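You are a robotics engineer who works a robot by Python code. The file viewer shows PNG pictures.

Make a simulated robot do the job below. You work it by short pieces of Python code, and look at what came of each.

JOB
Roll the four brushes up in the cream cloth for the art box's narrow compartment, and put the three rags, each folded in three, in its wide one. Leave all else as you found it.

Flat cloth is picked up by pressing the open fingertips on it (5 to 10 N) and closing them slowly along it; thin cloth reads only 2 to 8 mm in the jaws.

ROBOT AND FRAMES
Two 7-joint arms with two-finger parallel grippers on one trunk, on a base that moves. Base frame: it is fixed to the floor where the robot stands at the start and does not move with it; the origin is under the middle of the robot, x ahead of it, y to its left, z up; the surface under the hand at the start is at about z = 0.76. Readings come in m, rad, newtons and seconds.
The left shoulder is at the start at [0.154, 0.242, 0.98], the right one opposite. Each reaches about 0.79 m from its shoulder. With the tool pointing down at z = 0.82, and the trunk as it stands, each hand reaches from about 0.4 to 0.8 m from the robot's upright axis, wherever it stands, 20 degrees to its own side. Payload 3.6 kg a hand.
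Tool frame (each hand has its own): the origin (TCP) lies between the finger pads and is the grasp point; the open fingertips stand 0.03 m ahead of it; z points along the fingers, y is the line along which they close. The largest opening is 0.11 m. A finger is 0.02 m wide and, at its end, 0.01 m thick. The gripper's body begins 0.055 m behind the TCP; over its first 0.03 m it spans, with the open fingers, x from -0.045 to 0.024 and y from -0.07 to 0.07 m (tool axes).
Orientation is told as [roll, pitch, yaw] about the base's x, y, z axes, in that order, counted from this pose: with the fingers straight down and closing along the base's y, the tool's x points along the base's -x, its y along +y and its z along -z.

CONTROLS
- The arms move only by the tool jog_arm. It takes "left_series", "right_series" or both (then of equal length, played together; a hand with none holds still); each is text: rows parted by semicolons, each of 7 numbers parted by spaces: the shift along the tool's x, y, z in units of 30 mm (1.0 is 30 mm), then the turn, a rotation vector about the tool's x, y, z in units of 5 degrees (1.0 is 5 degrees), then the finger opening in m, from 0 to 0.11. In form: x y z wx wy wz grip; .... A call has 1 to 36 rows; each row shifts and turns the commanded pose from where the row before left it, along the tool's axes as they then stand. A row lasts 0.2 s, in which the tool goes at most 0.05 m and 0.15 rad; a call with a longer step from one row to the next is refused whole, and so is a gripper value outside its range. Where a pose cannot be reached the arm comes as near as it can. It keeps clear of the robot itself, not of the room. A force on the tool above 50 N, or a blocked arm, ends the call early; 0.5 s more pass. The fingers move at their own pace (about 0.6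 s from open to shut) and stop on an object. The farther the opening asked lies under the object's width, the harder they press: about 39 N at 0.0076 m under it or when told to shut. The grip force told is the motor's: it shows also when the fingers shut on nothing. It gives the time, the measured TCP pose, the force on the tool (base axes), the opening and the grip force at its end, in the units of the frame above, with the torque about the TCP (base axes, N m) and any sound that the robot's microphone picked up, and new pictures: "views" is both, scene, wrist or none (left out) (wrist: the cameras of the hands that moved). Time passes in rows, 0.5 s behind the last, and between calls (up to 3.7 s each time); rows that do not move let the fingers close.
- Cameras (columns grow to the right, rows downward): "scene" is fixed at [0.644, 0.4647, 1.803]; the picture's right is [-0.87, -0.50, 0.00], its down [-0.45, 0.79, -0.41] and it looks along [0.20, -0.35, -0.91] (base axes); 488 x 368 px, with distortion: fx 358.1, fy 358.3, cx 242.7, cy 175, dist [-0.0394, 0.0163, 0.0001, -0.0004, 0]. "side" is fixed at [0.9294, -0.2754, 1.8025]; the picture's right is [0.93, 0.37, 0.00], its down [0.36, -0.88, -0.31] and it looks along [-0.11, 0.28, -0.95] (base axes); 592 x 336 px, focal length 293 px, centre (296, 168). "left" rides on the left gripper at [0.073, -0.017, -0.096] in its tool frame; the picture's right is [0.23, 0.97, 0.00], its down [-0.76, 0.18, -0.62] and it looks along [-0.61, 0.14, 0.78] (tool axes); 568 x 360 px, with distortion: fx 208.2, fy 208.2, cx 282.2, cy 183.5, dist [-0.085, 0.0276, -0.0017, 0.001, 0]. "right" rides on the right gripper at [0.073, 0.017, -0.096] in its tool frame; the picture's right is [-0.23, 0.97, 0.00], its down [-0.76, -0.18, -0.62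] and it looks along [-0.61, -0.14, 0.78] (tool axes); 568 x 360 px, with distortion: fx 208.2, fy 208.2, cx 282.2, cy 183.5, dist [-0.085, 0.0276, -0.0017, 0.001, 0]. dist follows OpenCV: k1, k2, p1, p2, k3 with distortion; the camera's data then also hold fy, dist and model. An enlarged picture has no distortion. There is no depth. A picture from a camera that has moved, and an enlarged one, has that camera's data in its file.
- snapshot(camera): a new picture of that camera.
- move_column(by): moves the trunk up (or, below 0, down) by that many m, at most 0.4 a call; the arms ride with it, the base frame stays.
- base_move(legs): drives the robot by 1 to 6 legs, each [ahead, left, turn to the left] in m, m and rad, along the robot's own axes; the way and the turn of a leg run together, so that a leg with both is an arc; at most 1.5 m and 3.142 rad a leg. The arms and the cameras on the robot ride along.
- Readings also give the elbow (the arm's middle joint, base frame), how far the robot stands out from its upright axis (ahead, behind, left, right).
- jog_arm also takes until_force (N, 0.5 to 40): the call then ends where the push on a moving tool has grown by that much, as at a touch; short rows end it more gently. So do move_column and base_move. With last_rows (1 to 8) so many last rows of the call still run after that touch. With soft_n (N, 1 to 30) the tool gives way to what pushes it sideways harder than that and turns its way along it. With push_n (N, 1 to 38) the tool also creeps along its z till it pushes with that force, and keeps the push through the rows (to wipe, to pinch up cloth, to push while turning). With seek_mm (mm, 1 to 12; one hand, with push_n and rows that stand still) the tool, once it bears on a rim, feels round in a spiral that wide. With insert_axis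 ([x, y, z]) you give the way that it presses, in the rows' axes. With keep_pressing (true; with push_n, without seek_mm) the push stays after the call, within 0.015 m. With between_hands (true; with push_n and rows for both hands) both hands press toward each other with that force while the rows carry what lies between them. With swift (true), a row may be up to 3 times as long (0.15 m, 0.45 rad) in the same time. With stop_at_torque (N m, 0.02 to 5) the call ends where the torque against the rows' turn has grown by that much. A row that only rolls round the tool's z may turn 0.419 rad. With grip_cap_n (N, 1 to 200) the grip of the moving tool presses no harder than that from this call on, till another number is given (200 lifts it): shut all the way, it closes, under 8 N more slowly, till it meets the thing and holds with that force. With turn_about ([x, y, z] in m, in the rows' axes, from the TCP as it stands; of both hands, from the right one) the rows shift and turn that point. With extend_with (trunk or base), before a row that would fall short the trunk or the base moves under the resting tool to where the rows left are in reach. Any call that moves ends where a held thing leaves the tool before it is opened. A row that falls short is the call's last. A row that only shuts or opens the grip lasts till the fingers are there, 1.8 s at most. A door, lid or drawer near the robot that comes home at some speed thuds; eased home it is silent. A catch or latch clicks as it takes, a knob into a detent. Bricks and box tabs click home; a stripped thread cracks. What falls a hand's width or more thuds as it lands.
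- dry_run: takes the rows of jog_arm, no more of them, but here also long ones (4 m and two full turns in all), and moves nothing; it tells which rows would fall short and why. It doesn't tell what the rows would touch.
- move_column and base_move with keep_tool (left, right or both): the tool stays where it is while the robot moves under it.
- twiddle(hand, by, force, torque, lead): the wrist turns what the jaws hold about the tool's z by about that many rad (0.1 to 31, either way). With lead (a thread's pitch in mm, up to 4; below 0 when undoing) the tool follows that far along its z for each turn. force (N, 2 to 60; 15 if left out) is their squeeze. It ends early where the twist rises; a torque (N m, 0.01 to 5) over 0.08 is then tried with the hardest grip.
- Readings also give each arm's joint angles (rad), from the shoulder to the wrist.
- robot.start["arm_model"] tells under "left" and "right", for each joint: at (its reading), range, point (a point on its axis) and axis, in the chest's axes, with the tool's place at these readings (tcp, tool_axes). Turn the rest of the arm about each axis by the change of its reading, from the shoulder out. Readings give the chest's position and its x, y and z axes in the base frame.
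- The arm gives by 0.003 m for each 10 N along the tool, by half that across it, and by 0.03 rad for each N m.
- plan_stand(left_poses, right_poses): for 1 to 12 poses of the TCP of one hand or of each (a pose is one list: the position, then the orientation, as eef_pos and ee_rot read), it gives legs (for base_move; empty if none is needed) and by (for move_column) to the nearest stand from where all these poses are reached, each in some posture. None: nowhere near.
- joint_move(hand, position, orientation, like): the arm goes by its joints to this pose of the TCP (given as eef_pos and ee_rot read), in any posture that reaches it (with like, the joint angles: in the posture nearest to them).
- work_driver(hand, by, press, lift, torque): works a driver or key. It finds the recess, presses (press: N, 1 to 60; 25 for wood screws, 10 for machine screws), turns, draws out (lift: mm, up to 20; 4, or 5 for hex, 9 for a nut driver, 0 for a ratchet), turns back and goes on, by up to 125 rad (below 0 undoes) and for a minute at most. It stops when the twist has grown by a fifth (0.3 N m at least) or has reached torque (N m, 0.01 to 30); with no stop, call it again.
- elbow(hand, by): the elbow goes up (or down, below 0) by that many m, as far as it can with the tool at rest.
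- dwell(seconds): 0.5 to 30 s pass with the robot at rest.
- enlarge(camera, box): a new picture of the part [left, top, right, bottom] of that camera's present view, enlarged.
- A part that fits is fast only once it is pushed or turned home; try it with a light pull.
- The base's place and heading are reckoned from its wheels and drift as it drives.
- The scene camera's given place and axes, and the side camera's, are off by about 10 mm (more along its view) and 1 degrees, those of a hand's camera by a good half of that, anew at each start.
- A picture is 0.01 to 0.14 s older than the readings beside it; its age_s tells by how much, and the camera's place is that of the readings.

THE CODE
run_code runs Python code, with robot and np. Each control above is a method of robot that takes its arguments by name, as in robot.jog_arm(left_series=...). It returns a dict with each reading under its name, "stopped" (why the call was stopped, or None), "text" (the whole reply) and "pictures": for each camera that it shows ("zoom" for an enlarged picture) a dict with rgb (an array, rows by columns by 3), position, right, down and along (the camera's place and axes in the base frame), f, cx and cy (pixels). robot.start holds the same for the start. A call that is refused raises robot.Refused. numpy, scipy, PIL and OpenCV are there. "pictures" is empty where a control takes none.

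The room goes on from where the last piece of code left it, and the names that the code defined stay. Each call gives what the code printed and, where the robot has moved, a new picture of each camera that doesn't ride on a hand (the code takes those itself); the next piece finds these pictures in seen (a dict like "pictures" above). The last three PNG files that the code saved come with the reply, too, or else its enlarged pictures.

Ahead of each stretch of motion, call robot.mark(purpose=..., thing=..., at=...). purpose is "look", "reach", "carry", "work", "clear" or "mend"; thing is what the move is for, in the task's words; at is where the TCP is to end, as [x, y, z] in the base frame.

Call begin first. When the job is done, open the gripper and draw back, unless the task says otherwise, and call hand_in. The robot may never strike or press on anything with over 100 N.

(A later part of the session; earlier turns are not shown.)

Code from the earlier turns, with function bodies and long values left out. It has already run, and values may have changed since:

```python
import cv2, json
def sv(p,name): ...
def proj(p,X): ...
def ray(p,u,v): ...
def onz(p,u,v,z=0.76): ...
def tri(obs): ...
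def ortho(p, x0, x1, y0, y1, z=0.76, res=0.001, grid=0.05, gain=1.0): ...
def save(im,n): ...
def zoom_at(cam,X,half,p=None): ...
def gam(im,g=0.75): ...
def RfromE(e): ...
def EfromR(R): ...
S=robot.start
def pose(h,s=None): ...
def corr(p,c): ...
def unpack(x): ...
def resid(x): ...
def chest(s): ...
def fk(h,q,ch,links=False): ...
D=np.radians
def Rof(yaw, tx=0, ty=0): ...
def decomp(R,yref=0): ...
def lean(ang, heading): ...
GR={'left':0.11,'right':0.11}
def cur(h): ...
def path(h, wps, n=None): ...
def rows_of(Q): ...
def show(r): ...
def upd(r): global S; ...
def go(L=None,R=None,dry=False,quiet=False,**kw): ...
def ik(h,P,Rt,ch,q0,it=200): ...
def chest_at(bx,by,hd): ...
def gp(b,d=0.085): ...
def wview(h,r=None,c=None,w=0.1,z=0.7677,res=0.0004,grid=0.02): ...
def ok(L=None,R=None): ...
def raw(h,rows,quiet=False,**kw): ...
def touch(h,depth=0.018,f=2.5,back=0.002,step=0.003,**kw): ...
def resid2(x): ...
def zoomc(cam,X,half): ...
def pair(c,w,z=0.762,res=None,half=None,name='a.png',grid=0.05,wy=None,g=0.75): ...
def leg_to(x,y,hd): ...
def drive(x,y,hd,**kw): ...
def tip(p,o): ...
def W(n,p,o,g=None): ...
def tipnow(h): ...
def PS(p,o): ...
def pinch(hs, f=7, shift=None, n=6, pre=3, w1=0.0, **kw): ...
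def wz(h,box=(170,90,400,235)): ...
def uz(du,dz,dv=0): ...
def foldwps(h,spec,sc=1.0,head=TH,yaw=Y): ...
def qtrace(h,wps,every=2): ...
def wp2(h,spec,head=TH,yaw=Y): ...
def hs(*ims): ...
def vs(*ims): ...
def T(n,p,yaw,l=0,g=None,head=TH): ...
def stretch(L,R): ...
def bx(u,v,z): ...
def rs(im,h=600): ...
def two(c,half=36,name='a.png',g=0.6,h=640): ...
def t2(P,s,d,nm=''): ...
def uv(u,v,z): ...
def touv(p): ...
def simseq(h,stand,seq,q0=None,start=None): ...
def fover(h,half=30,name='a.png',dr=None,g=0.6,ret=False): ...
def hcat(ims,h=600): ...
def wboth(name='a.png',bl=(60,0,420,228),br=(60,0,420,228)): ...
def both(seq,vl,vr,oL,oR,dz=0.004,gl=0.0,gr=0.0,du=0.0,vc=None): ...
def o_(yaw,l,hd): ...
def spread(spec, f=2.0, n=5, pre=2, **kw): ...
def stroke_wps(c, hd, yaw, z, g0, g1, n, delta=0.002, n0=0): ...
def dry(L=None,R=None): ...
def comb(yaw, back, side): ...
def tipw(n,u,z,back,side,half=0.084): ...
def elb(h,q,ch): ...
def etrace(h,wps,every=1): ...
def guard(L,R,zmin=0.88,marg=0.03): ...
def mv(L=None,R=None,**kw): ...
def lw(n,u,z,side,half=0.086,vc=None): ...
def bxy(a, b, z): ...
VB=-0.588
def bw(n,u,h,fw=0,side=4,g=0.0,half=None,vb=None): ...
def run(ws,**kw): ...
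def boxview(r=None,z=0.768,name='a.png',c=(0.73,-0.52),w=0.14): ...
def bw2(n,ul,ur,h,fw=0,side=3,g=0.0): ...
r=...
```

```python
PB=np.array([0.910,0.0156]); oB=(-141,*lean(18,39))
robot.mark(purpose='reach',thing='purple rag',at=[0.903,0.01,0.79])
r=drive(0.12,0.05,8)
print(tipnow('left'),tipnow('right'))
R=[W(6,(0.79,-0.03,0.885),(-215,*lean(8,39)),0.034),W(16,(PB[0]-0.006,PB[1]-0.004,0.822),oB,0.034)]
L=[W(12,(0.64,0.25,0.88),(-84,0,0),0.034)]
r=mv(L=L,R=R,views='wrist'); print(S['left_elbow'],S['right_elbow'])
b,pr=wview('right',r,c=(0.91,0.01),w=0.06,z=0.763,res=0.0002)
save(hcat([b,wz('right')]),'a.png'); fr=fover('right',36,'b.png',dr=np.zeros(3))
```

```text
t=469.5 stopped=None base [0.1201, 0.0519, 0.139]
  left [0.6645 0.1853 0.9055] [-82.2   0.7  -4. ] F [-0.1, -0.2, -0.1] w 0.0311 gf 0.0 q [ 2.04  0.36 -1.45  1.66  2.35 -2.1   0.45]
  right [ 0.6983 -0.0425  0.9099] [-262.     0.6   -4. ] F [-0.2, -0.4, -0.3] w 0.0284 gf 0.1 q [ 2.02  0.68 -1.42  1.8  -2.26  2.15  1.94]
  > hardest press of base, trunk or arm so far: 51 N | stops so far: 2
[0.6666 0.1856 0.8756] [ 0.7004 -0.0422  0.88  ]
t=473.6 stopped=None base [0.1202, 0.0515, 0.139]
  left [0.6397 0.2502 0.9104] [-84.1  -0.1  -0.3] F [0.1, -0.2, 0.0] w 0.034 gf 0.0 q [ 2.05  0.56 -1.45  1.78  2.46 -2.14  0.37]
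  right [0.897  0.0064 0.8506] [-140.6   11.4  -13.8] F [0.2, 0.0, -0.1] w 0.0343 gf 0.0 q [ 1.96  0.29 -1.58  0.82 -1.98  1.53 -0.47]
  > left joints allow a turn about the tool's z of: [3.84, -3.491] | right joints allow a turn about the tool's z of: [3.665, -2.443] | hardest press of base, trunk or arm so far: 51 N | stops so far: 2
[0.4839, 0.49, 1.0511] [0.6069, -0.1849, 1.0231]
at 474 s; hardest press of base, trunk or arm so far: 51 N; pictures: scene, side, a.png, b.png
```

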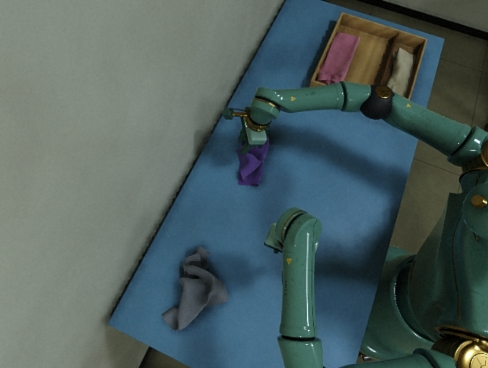

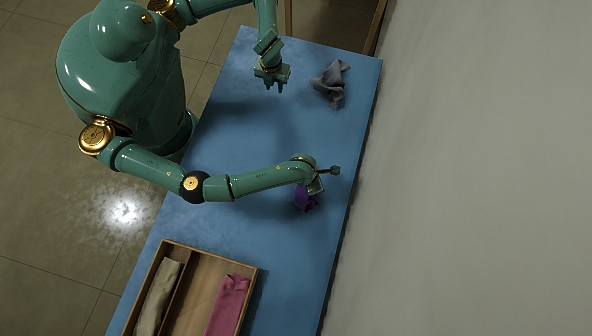

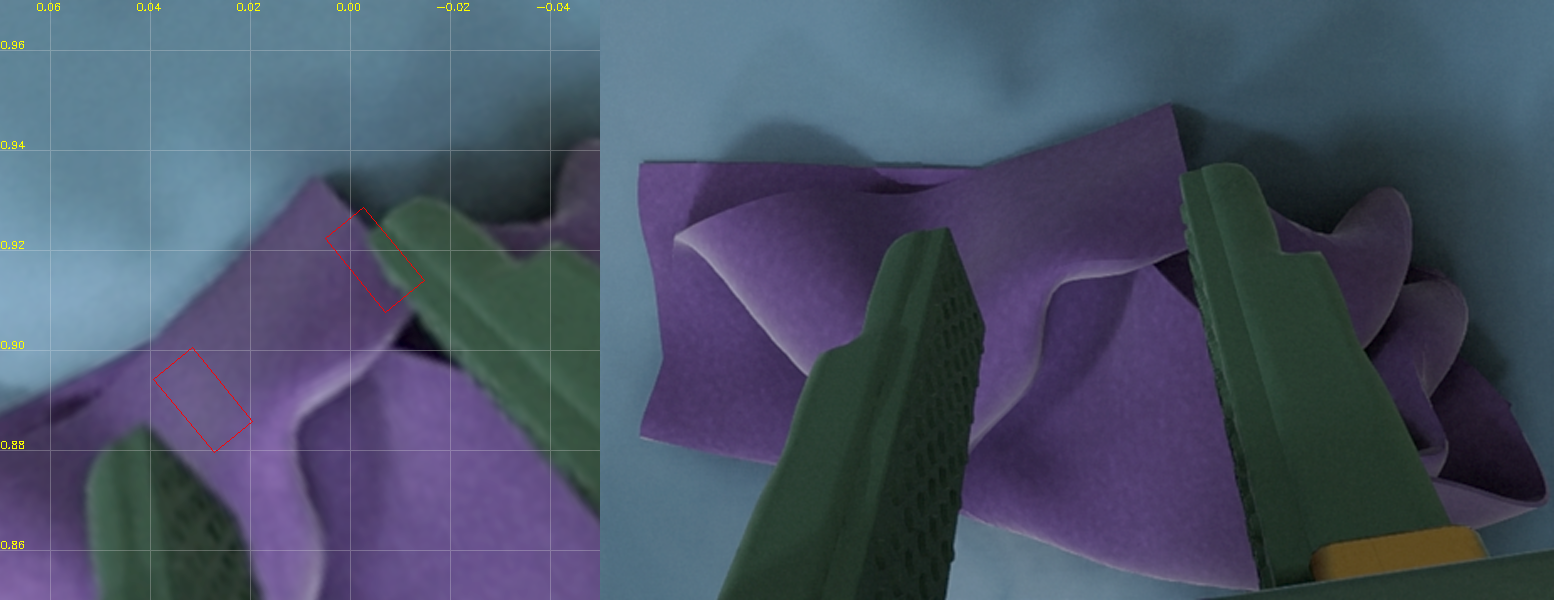

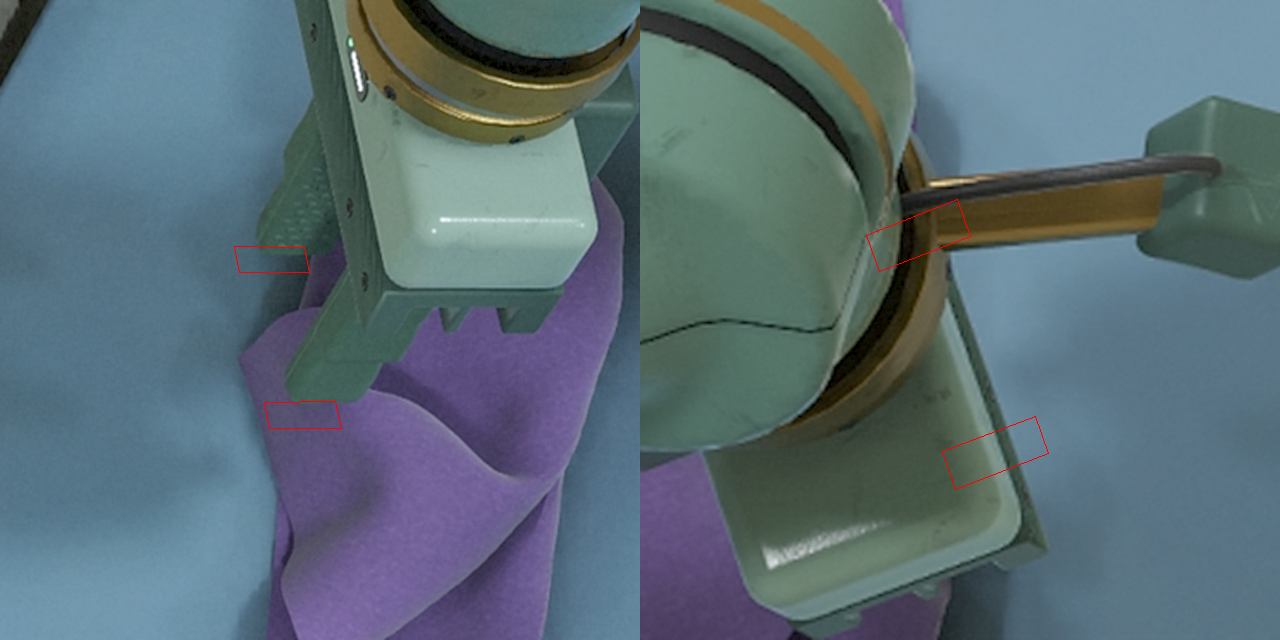

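```python
oB=(-136,*lean(18,44))
r=mv(R=[W(3,(0.9093,0.0217,0.795),oB,0.034),W(7,(0.9093,0.0217,0.769),oB,0.034)],views='wrist')
b,pr=wview('right',r,w=0.05,z=0.764,res=0.0002)
save(hcat([b,wz('right')]),'a.png')
```

```text
t=475.3 stopped=None base [0.1202, 0.0515, 0.139]
  left [0.6402 0.2503 0.9099] [-84.1  -0.1  -0.3] F [0.1, 0.1, 0.3] w 0.034 gf 0.0 q [ 2.05  0.56 -1.45  1.78  2.46 -2.14  0.37]
  right [0.903  0.0143 0.7978] [-136.5   12.6  -13. ] F [-0.2, -0.3, 0.9] w 0.0343 gf 0.1 q [ 1.86  0.23 -1.57  0.7  -1.96  1.44 -0.57]
  > right joints allow a turn about the tool's z of: [3.665, -2.443] | hardest press of base, trunk or arm so far: 51 N | stops so far: 2
at 475 s; hardest press of base, trunk or arm so far: 51 N; pictures: scene, side, a.png
```

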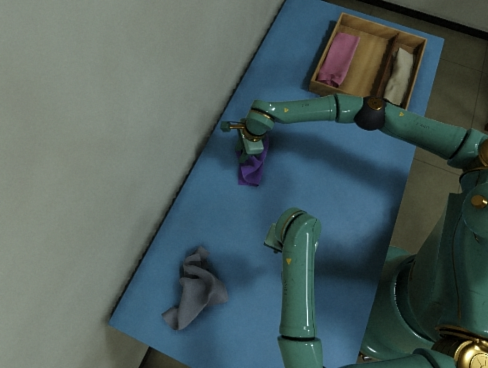

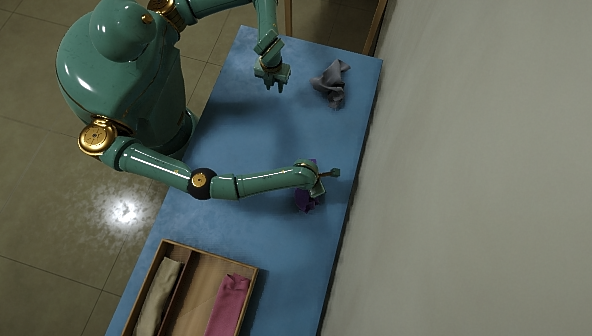

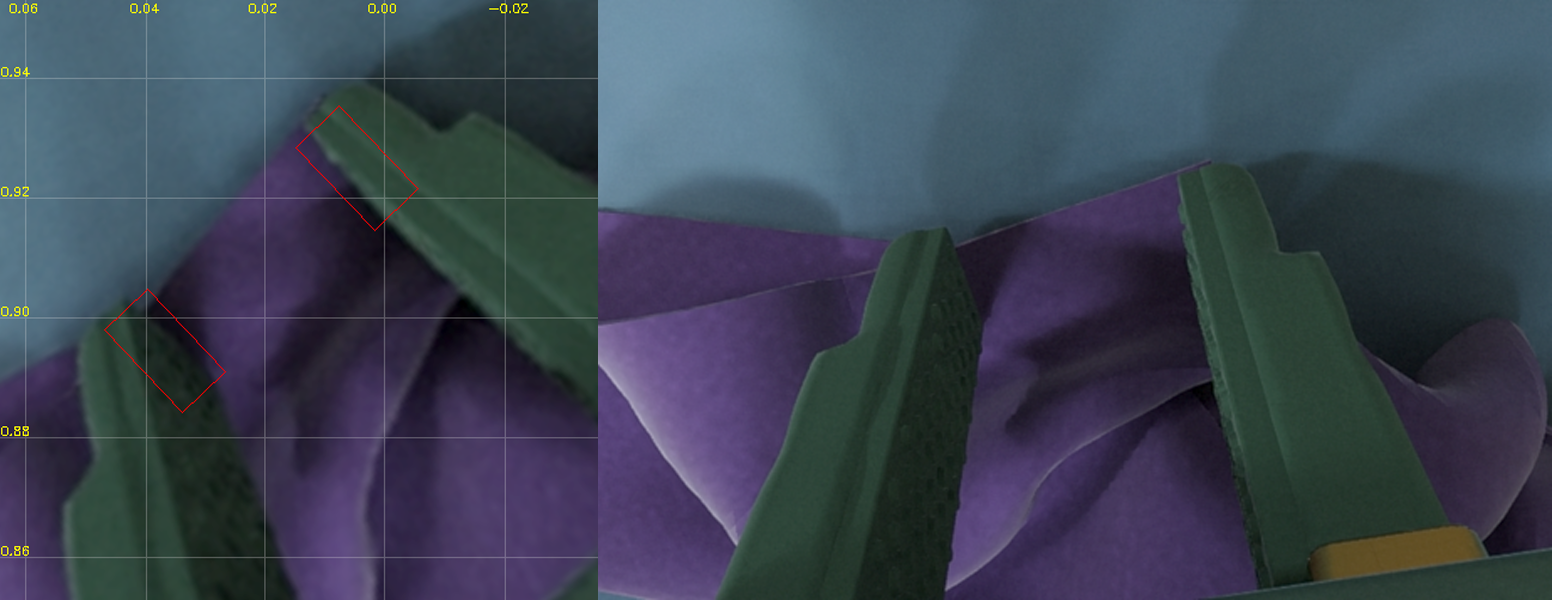

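```python
t=tipnow('right'); e=np.array([np.cos(D(134)),np.sin(D(134)),0]); oB2=(-136,*(np.array(lean(18,44))+lean(1.5,134)))
R=[W(3,t,oB2,0.034)]+[W(3+i,t+e*0.015*i/9,oB2,0.034*(1-i/9)) for i in range(1,10)]+[W(14,t+e*0.015,oB2,0.0)]
r=go(R=R,push_n=7)
if 0.001<S['right_gripper_width']<0.008:
    robot.mark(purpose='work',thing='purple rag',at=[0.86,0.02,0.86])
    t=tipnow('right'); r=mv(R=[W(3,t+[-0.004,0,0.03],oB,0.0),W(6,t+[-0.03,-0.005,0.07],(-140,*lean(15,44)),0.0)],views='wrist')
save(wz('right',(100,20,460,248)),'a.png'); H=two([0.87,0.02,0.79],50,'b.png')
```

```text
t=478.4 stopped=None base [0.1202, 0.0515, 0.139]
  left [0.6398 0.2502 0.91  ] [-84.1  -0.1  -0.3] F [0.3, 0.0, 0.0] w 0.034 gf 0.0 q [ 2.05  0.56 -1.45  1.78  2.46 -2.14  0.37]
  right [0.894  0.026  0.7973] [-135.8   13.3  -12.4] F [1.3, -1.3, 7.1] w 0.0035 gf 28.3 q [ 1.86  0.24 -1.57  0.75 -1.96  1.44 -0.54]
  > right joints allow a turn about the tool's z of: [3.665, -2.443] | hardest press of base, trunk or arm so far: 51 N | stops so far: 2
t=480.1 stopped=None base [0.1202, 0.0515, 0.139]
  left [0.6402 0.2503 0.9099] [-84.1  -0.2  -0.2] F [0.3, 0.0, 0.0] w 0.034 gf 0.2 q [ 2.05  0.56 -1.45  1.78  2.46 -2.14  0.37]
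  right [0.8646 0.0222 0.8649] [-140.1   10.6  -10.3] F [0.2, 0.0, -0.2] w 0.0035 gf 27.8 q [ 2.    0.32 -1.61  0.96 -1.98  1.62 -0.4 ]
  > right joints allow a turn about the tool's z of: [3.491, -2.618] | hardest press of base, trunk or arm so far: 51 N | stops so far: 2
at 480 s; hardest press of base, trunk or arm so far: 51 N; pictures: scene, side, a.png, b.png
```

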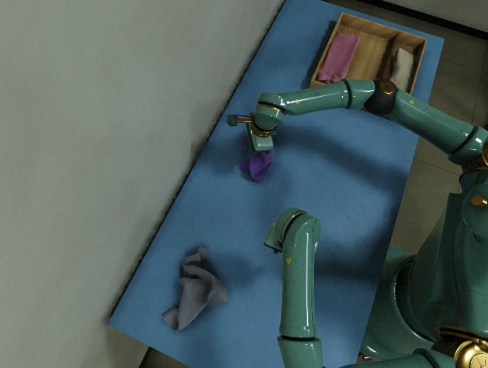

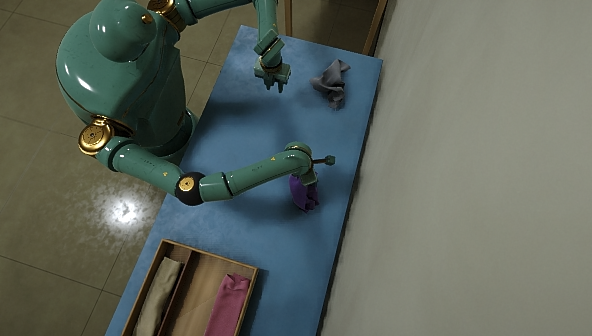

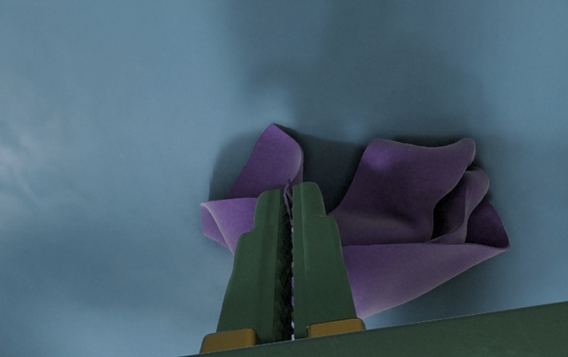

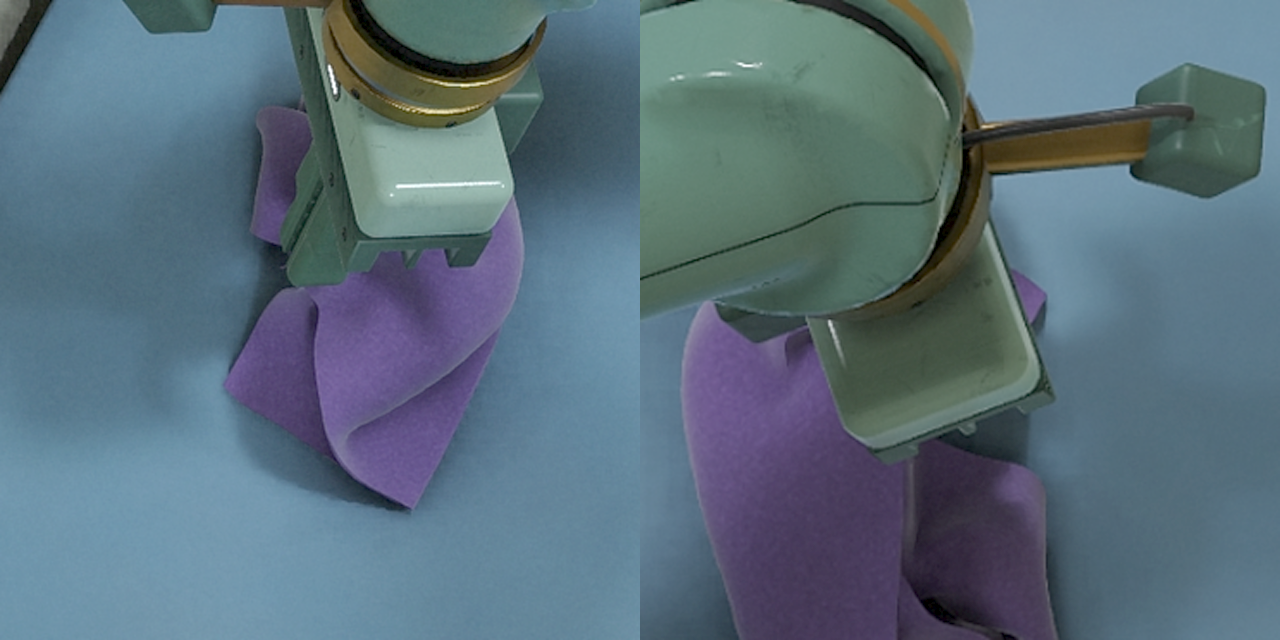

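```python
robot.mark(purpose='work',thing='purple rag',at=[0.66,0.04,0.81])
L=[W(10,(0.60,0.29,0.87),(-84,0,0),0.034)]
r=mv(R=[W(5,(0.80,0.03,0.845),(-140,*lean(12,44)),0.0),W(11,(0.70,0.04,0.815),(-140,*lean(6,44)),0.0),W(15,(0.65,0.04,0.785),(-140,0,0),0.0)],L=L,views='wrist')
save(wz('right',(100,0,460,228)),'a.png'); H=two([0.71,0.02,0.77],58,'b.png')
```

```text
t=483.6 stopped=None base [0.1202, 0.0515, 0.139]
  left [0.5997 0.2895 0.8997] [-84.1  -0.    0.3] F [0.3, 0.0, 0.0] w 0.034 gf 0.0 q [ 2.04  0.74 -1.46  1.97  2.47 -2.12  0.38]
  right [0.6505 0.0403 0.8146] [-139.9   -0.1   -0.1] F [0.2, 0.0, 0.1] w 0.0035 gf 28.3 q [ 2.    0.48 -1.68  1.84 -2.08  1.78  0.23]
  > left joints allow a turn about the tool's z of: [3.84, -3.316] | right joints allow a turn about the tool's z of: [3.142, -3.316] | hardest press of base, trunk or arm so far: 51 N | stops so far: 2
at 484 s; hardest press of base, trunk or arm so far: 51 N; pictures: scene, side, a.png, b.png
```

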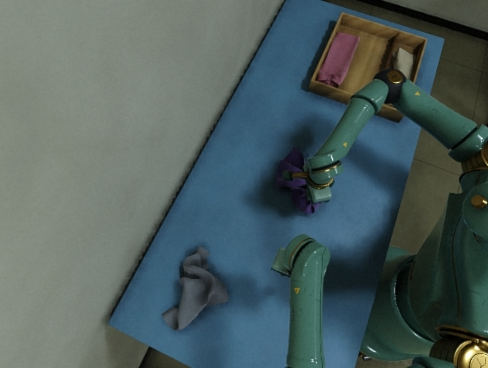

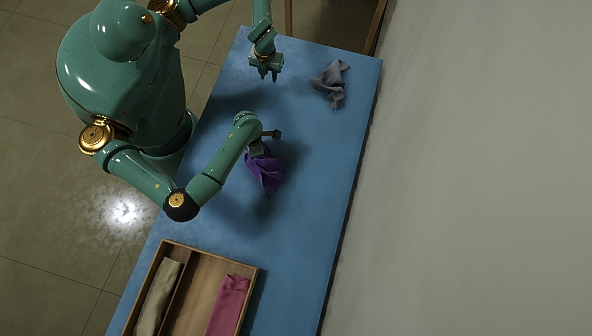

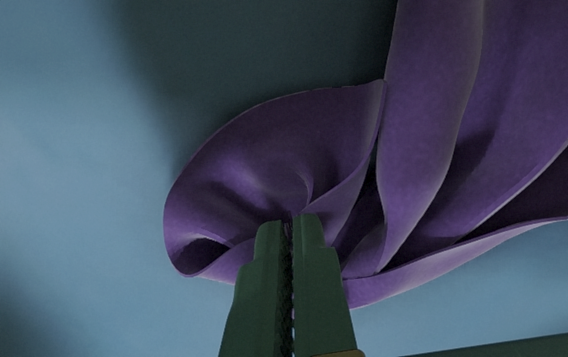

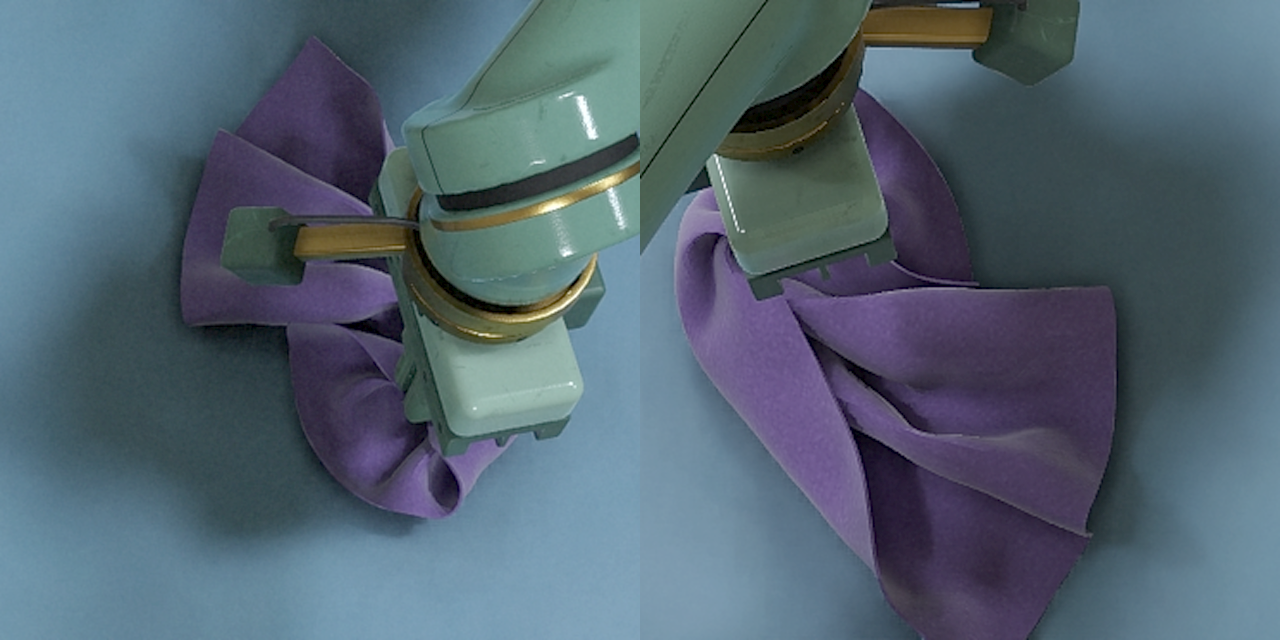

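```python
H=two([0.755,-0.03,0.77],40,'a.png',g=0.5); pair((0.72,-0.01),0.14,name='b.png',grid=0.02,z=0.763,g=0.55)
pr=robot.snapshot(camera='right')['pictures']['right']; save(gam(cv2.resize(pr['rgb'],None,fx=2,fy=2,interpolation=cv2.INTER_CUBIC),0.55),'c.png')
```

```text
at 484 s; hardest press of base, trunk or arm so far: 51 N; pictures: a.png, b.png, c.png
```

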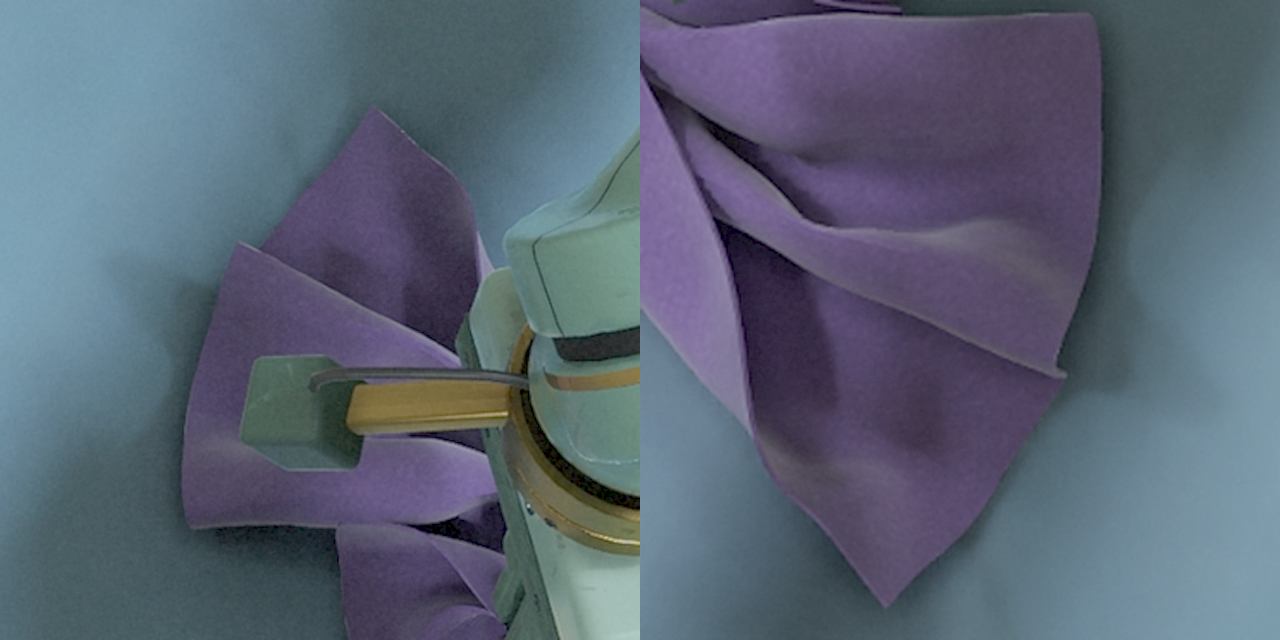

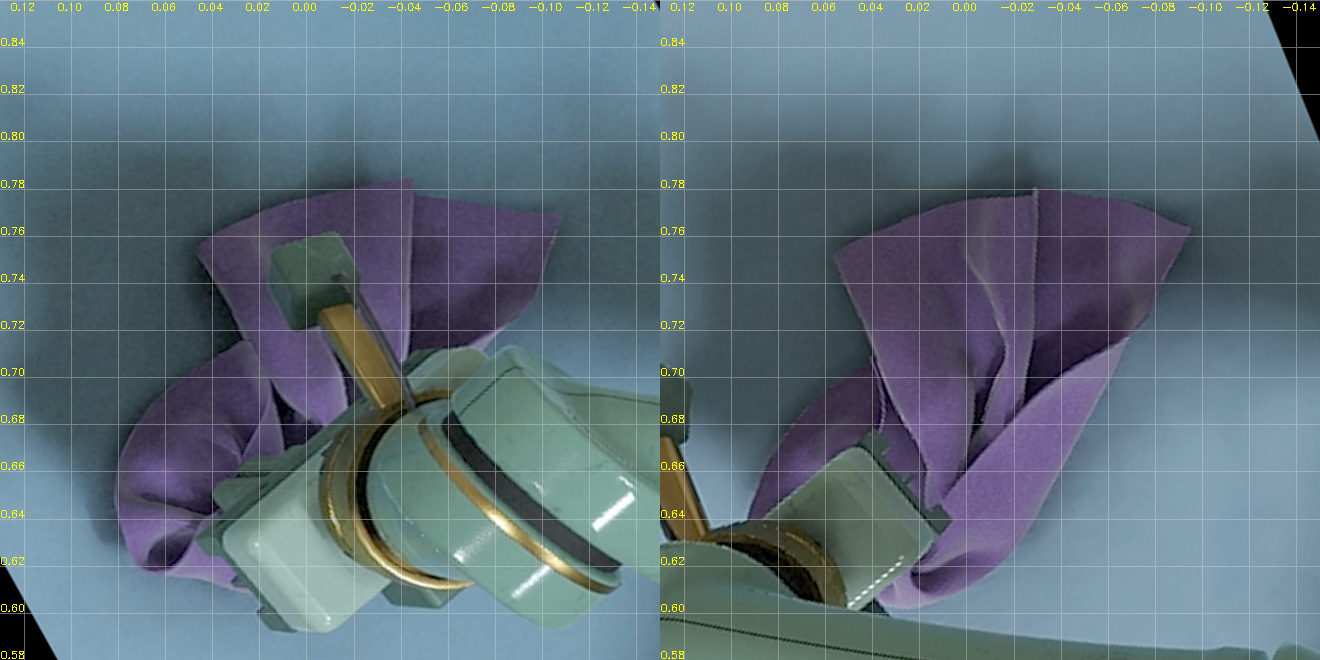

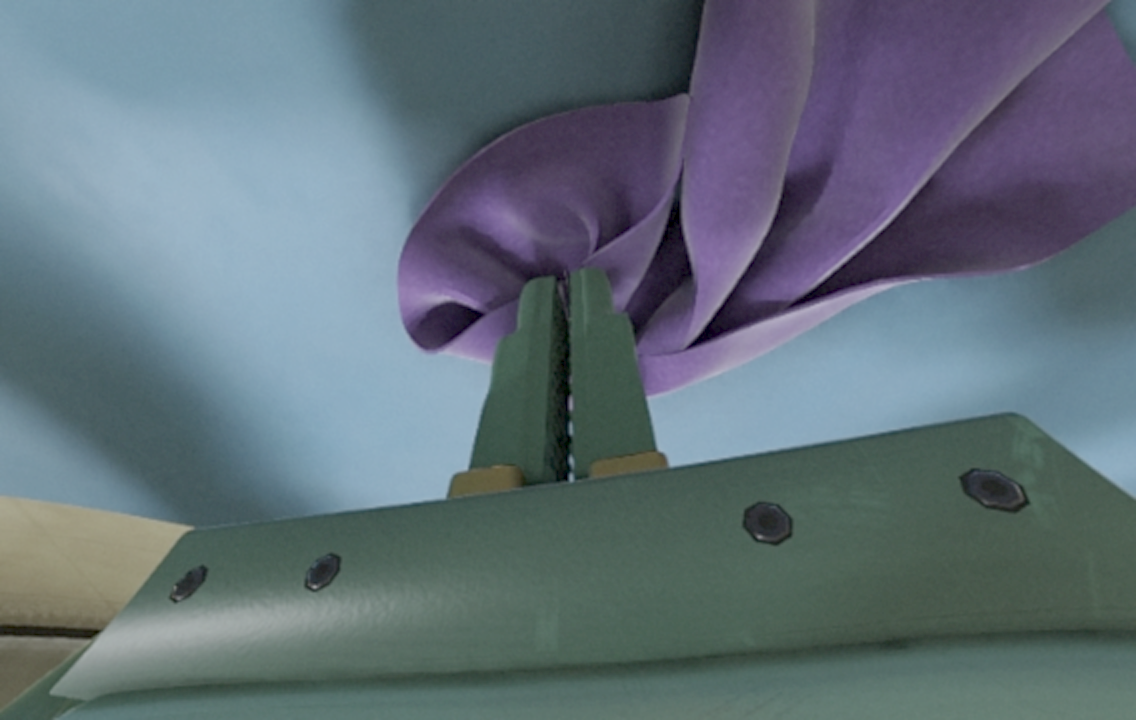

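```python
robot.mark(purpose='reach',thing='purple rag',at=[0.765,-0.075,0.79])
t=tipnow('right')
r=mv(R=[W(2,t,(-140,0,0),0.03),W(5,t+[0.008,-0.008,0.05],(-146,0,0),0.034),W(12,(0.765,-0.075,0.825),(-190,0,0),0.034)],views='wrist')
b,pr=wview('right',r,c=(0.76,-0.07),w=0.07,z=0.766,res=0.00025)
save(hcat([b,wz('right',(100,20,460,248))]),'a.png'); pair((0.72,-0.01),0.14,name='b.png',grid=0.02,z=0.763,g=0.55)
```

```text
t=486.7 stopped=None base [0.1202, 0.0516, 0.139]
  left [0.5996 0.2894 0.8998] [-84.1  -0.    0.3] F [0.0, -0.1, 0.0] w 0.034 gf 0.2 q [ 2.04  0.74 -1.46  1.97  2.47 -2.12  0.38]
  right [ 0.7635 -0.0754  0.8545] [-190.2   -0.2   -0.1] F [-0.1, 0.1, -0.1] w 0.0332 gf 0.0 q [ 2.05  0.65 -1.66  1.5  -2.08  1.91  0.54]
  > right joints allow a turn about the tool's z of: [2.793, -3.491] | hardest press of base, trunk or arm so far: 51 N | stops so far: 2
at 487 s; hardest press of base, trunk or arm so far: 51 N; pictures: scene, side, a.png, b.png
```

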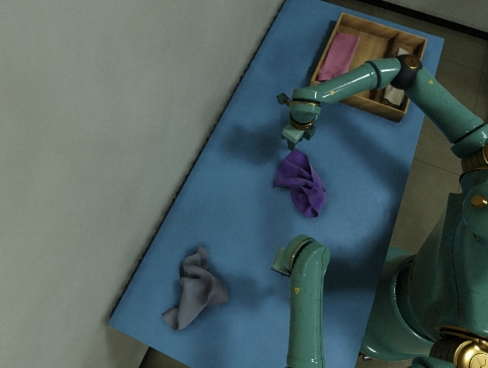

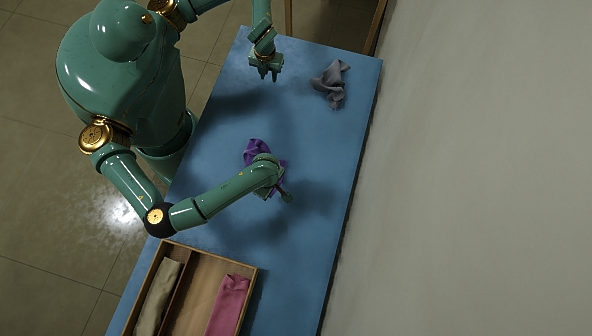

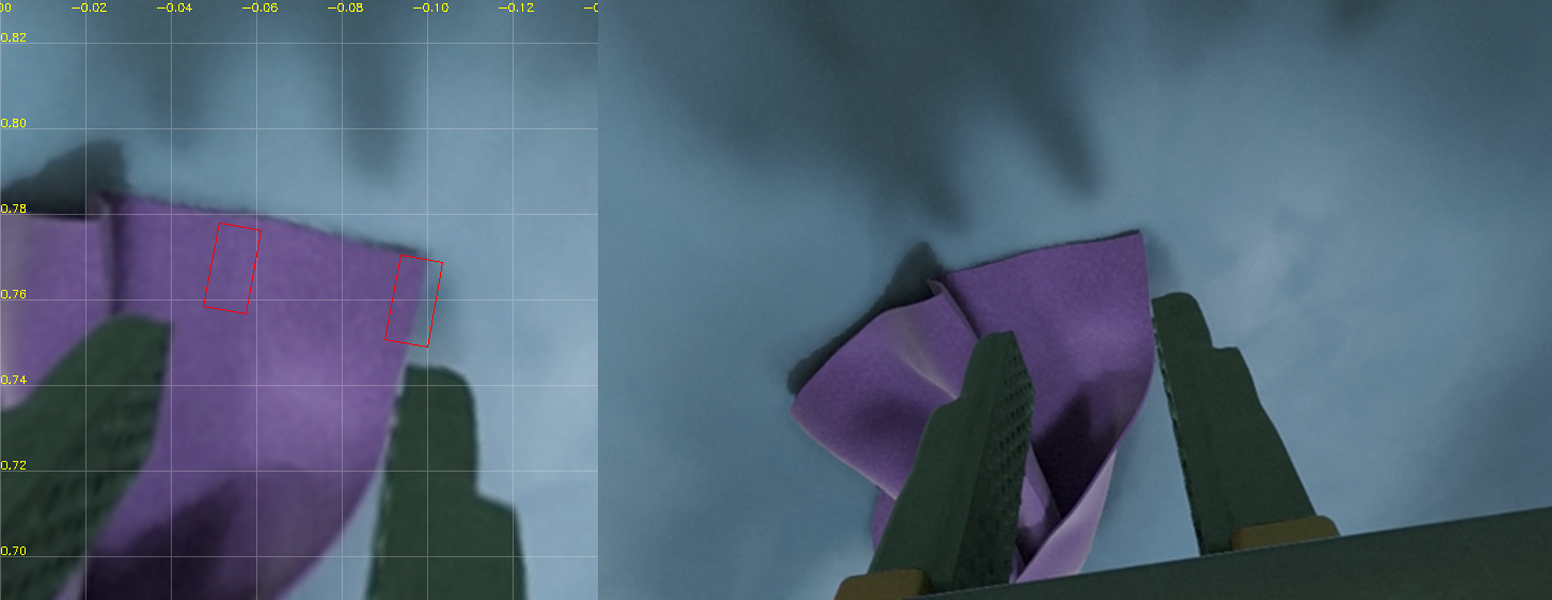

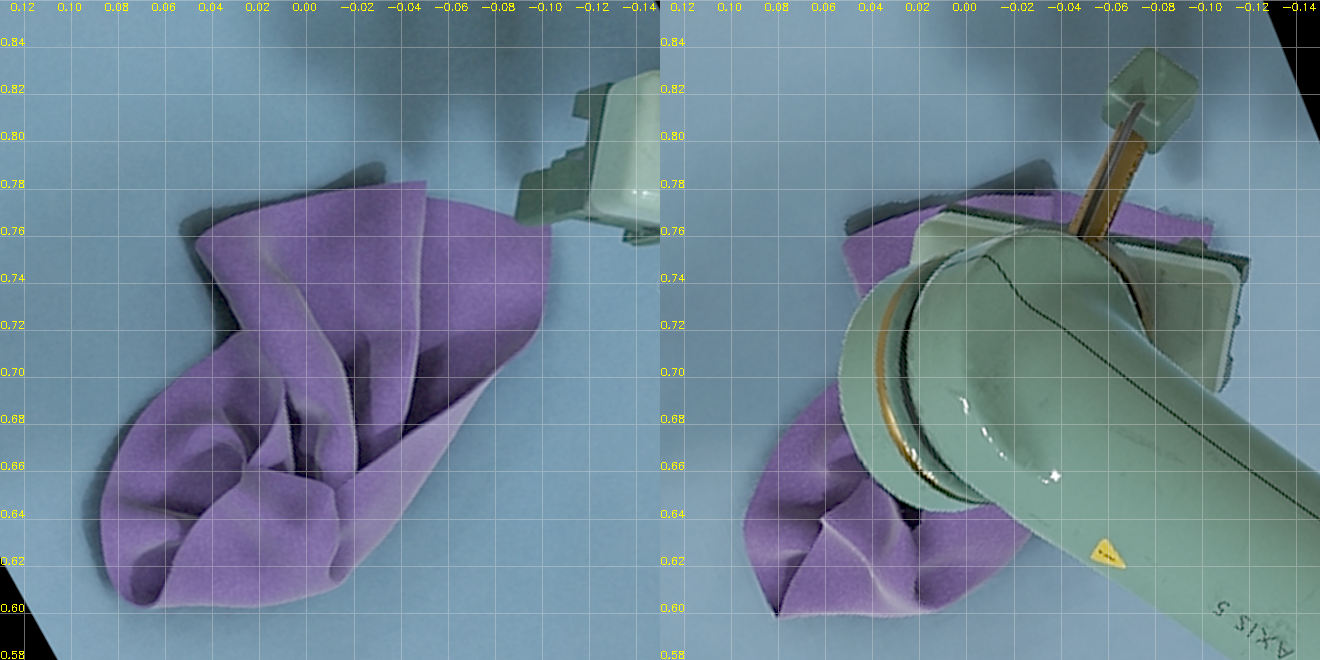

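```python
r=mv(R=[W(9,(0.744,-0.087,0.795),(-265,0,0),0.032),W(13,(0.7419,-0.0873,0.765),(-280,0,0),0.032)],views='wrist')
b,pr=wview('right',r,w=0.05,z=0.763,res=0.0002)
save(hcat([b,wz('right')]),'a.png')
```

```text
t=490.7 stopped=None base [0.1202, 0.0515, 0.139]
  left [0.5996 0.2895 0.8998] [-84.1  -0.    0.3] F [0.3, -0.2, 0.1] w 0.034 gf 0.1 q [ 2.04  0.74 -1.46  1.97  2.47 -2.12  0.38]
  right [ 0.7433 -0.087   0.7953] [-280.     0.4    0.3] F [-0.1, 0.0, 0.0] w 0.03 gf 0.0 q [ 1.78  0.73 -1.45  1.62 -2.3   1.96  2.12]
  > right joints allow a turn about the tool's z of: [1.222, -5.236] | hardest press of base, trunk or arm so far: 51 N | stops so far: 2
at 491 s; hardest press of base, trunk or arm so far: 51 N; pictures: scene, side, a.png
```

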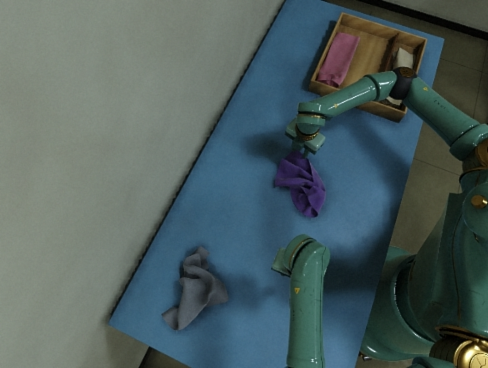

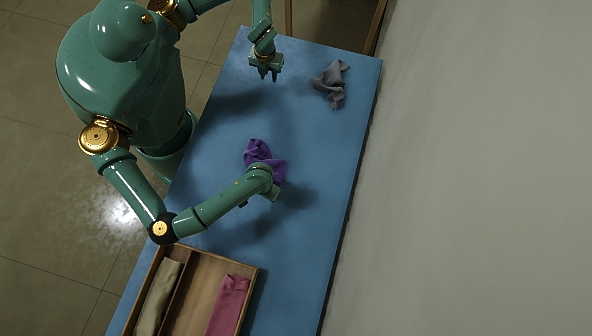

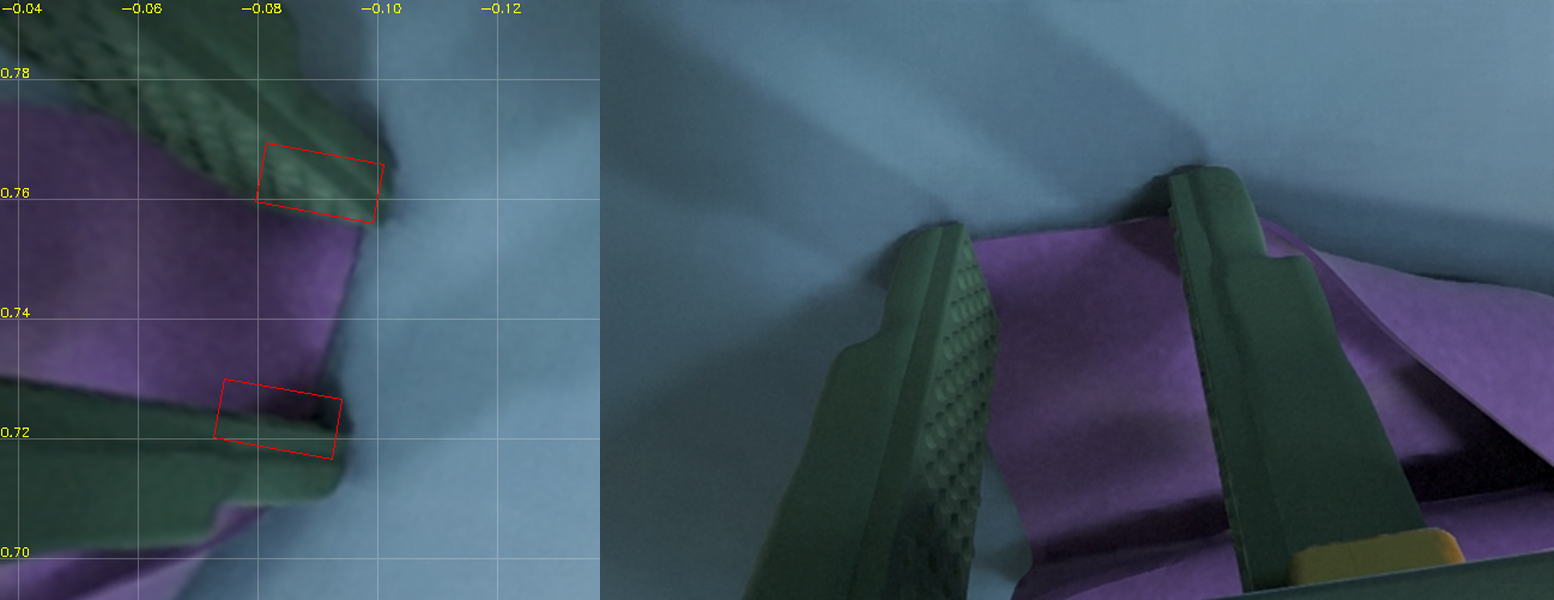

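```python
GR['right']=0.033
r=pinch(['right'],f=7,pre=3,n=9)
assert 0.001<S['right_gripper_width']<0.008
robot.mark(purpose='work',thing='purple rag',at=[0.75,-0.25,0.825])
t=tipnow('right'); r=mv(R=[W(4,t+[0,-0.012,0.03],(-276,0,0),0.0)])
r=drive(0.128,-0.11,8)
print(tipnow('left'),tipnow('right'))
H=two([0.73,-0.10,0.77],75,'a.png',g=0.5); pair((0.72,-0.10),0.19,name='b.png',grid=0.05,z=0.763,g=0.55)
```

```text
t=495.1 stopped=None base [0.1201, 0.0515, 0.139]
  left [0.599  0.2894 0.9   ] [-84.1  -0.    0.2] F [-0.1, -0.1, -0.1] w 0.034 gf 0.0 q [ 2.04  0.74 -1.46  1.97  2.47 -2.12  0.38]
  right [ 0.7427 -0.0863  0.7937] [-279.9    0.2    0.1] F [-1.4, -0.9, 7.3] w 0.0022 gf 38.9 q [ 1.78  0.73 -1.45  1.62 -2.31  1.95  2.13]
  > right joints allow a turn about the tool's z of: [1.222, -5.236] | hardest press of base, trunk or arm so far: 51 N | stops so far: 2
t=496.5 stopped=None base [0.1202, 0.0515, 0.139]
  left [0.5995 0.2895 0.8999] [-84.1  -0.    0.3] F [-0.2, -0.2, 0.2] w 0.034 gf 0.0 q [ 2.04  0.74 -1.46  1.97  2.47 -2.12  0.38]
  right [ 0.7427 -0.0984  0.8202] [-275.9    0.2   -0. ] F [-0.1, -0.2, -0.5] w 0.0022 gf 39.2 q [ 1.84  0.76 -1.46  1.64 -2.28  2.    2.02]
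  > right joints allow a turn about the tool's z of: [1.222, -5.061] | hardest press of base, trunk or arm so far: 51 N | stops so far: 2
t=498.2 stopped=None base [0.1317, -0.1119, 0.141]
  left [0.607  0.1242 0.8999] [-84.   -0.    0.3] F [0.3, -0.1, -0.3] w 0.034 gf 0.0 q [ 2.04  0.74 -1.46  1.97  2.47 -2.12  0.38]
  right [ 0.7501 -0.2634  0.8203] [-275.9   -0.    -0.2] F [-0.1, -0.1, -0.3] w 0.0022 gf 39.0 q [ 1.84  0.76 -1.46  1.64 -2.28  2.    2.02]
  > hardest press of base, trunk or arm so far: 51 N | stops so far: 2
[0.6069 0.1242 0.8699] [ 0.7502 -0.2634  0.7903]
at 501 s; hardest press of base, trunk or arm so far: 51 N; pictures: scene, side, a.png, b.png
```

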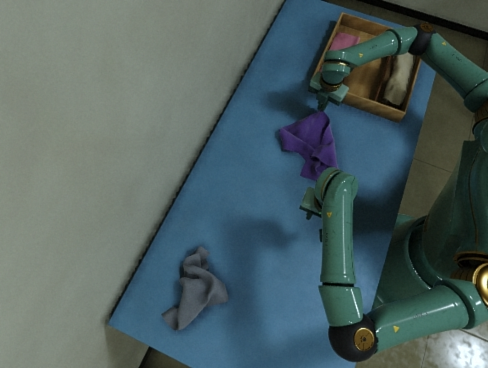

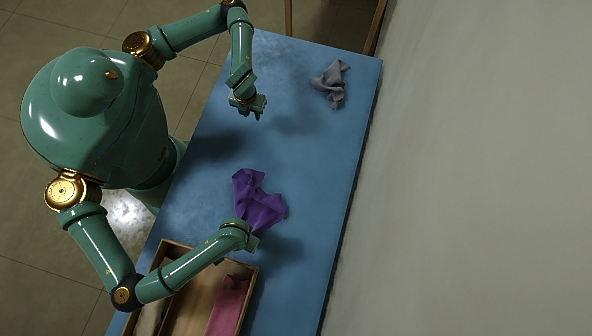

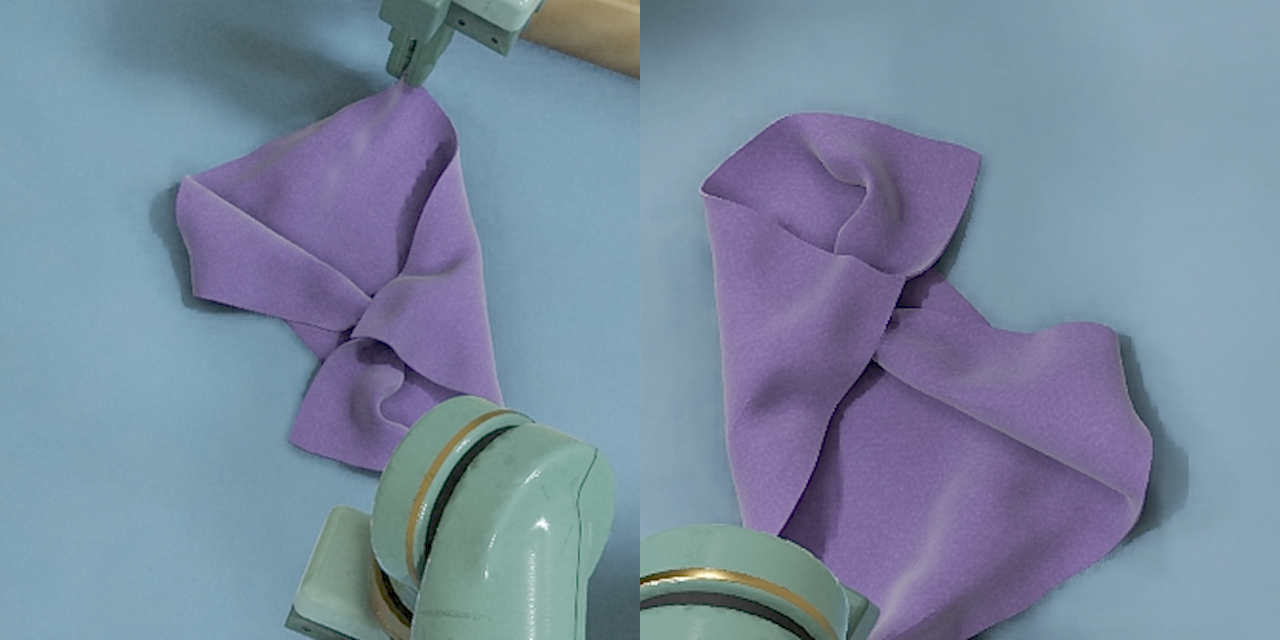

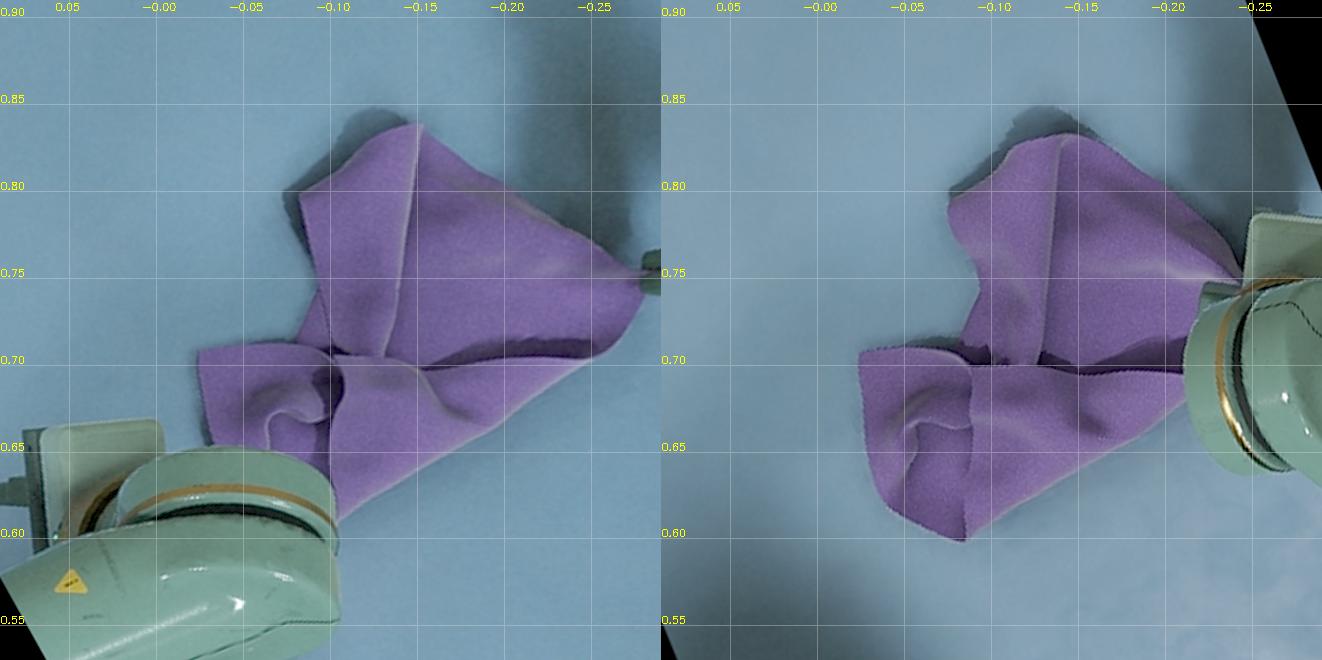

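```python
robot.mark(purpose='reach',thing='purple rag',at=[0.73,-0.085,0.79])
R=[W(4,(0.715,-0.275,0.825),(-280,0,0),0.0),W(11,(0.625,-0.285,0.835),(-290,0,0),0.0)]
L=[W(11,(0.70,-0.03,0.84),(-84,0,0),0.034)]
r=mv(L=L,R=R,views='wrist')
H=two([0.71,-0.12,0.77],70,'a.png',g=0.5); pair((0.70,-0.13),0.17,name='b.png',grid=0.05,z=0.763,g=0.55); save(gam(wz('left',(150,60,450,250))),'c.png')
```

```text
t=504.3 stopped=None base [0.1317, -0.1114, 0.141]
  left [ 0.6996 -0.0292  0.8697] [-84.   -0.1   0.1] F [-0.1, 0.2, -0.1] w 0.034 gf 0.1 q [ 1.97  0.17 -1.49  1.39  2.3  -2.06  0.32]
  right [ 0.6247 -0.2844  0.8652] [-290.1   -0.    -0.1] F [0.3, 0.0, -0.1] w 0.0022 gf 39.2 q [ 1.85  1.   -1.32  2.18 -2.25  2.17  2.48]
  > left joints allow a turn about the tool's z of: [3.84, -3.316] | right joints allow a turn about the tool's z of: [0.873, -5.585] | hardest press of base, trunk or arm so far: 51 N | stops so far: 2
at 506 s; hardest press of base, trunk or arm so far: 51 N; pictures: scene, side, a.png, b.png, c.png
```

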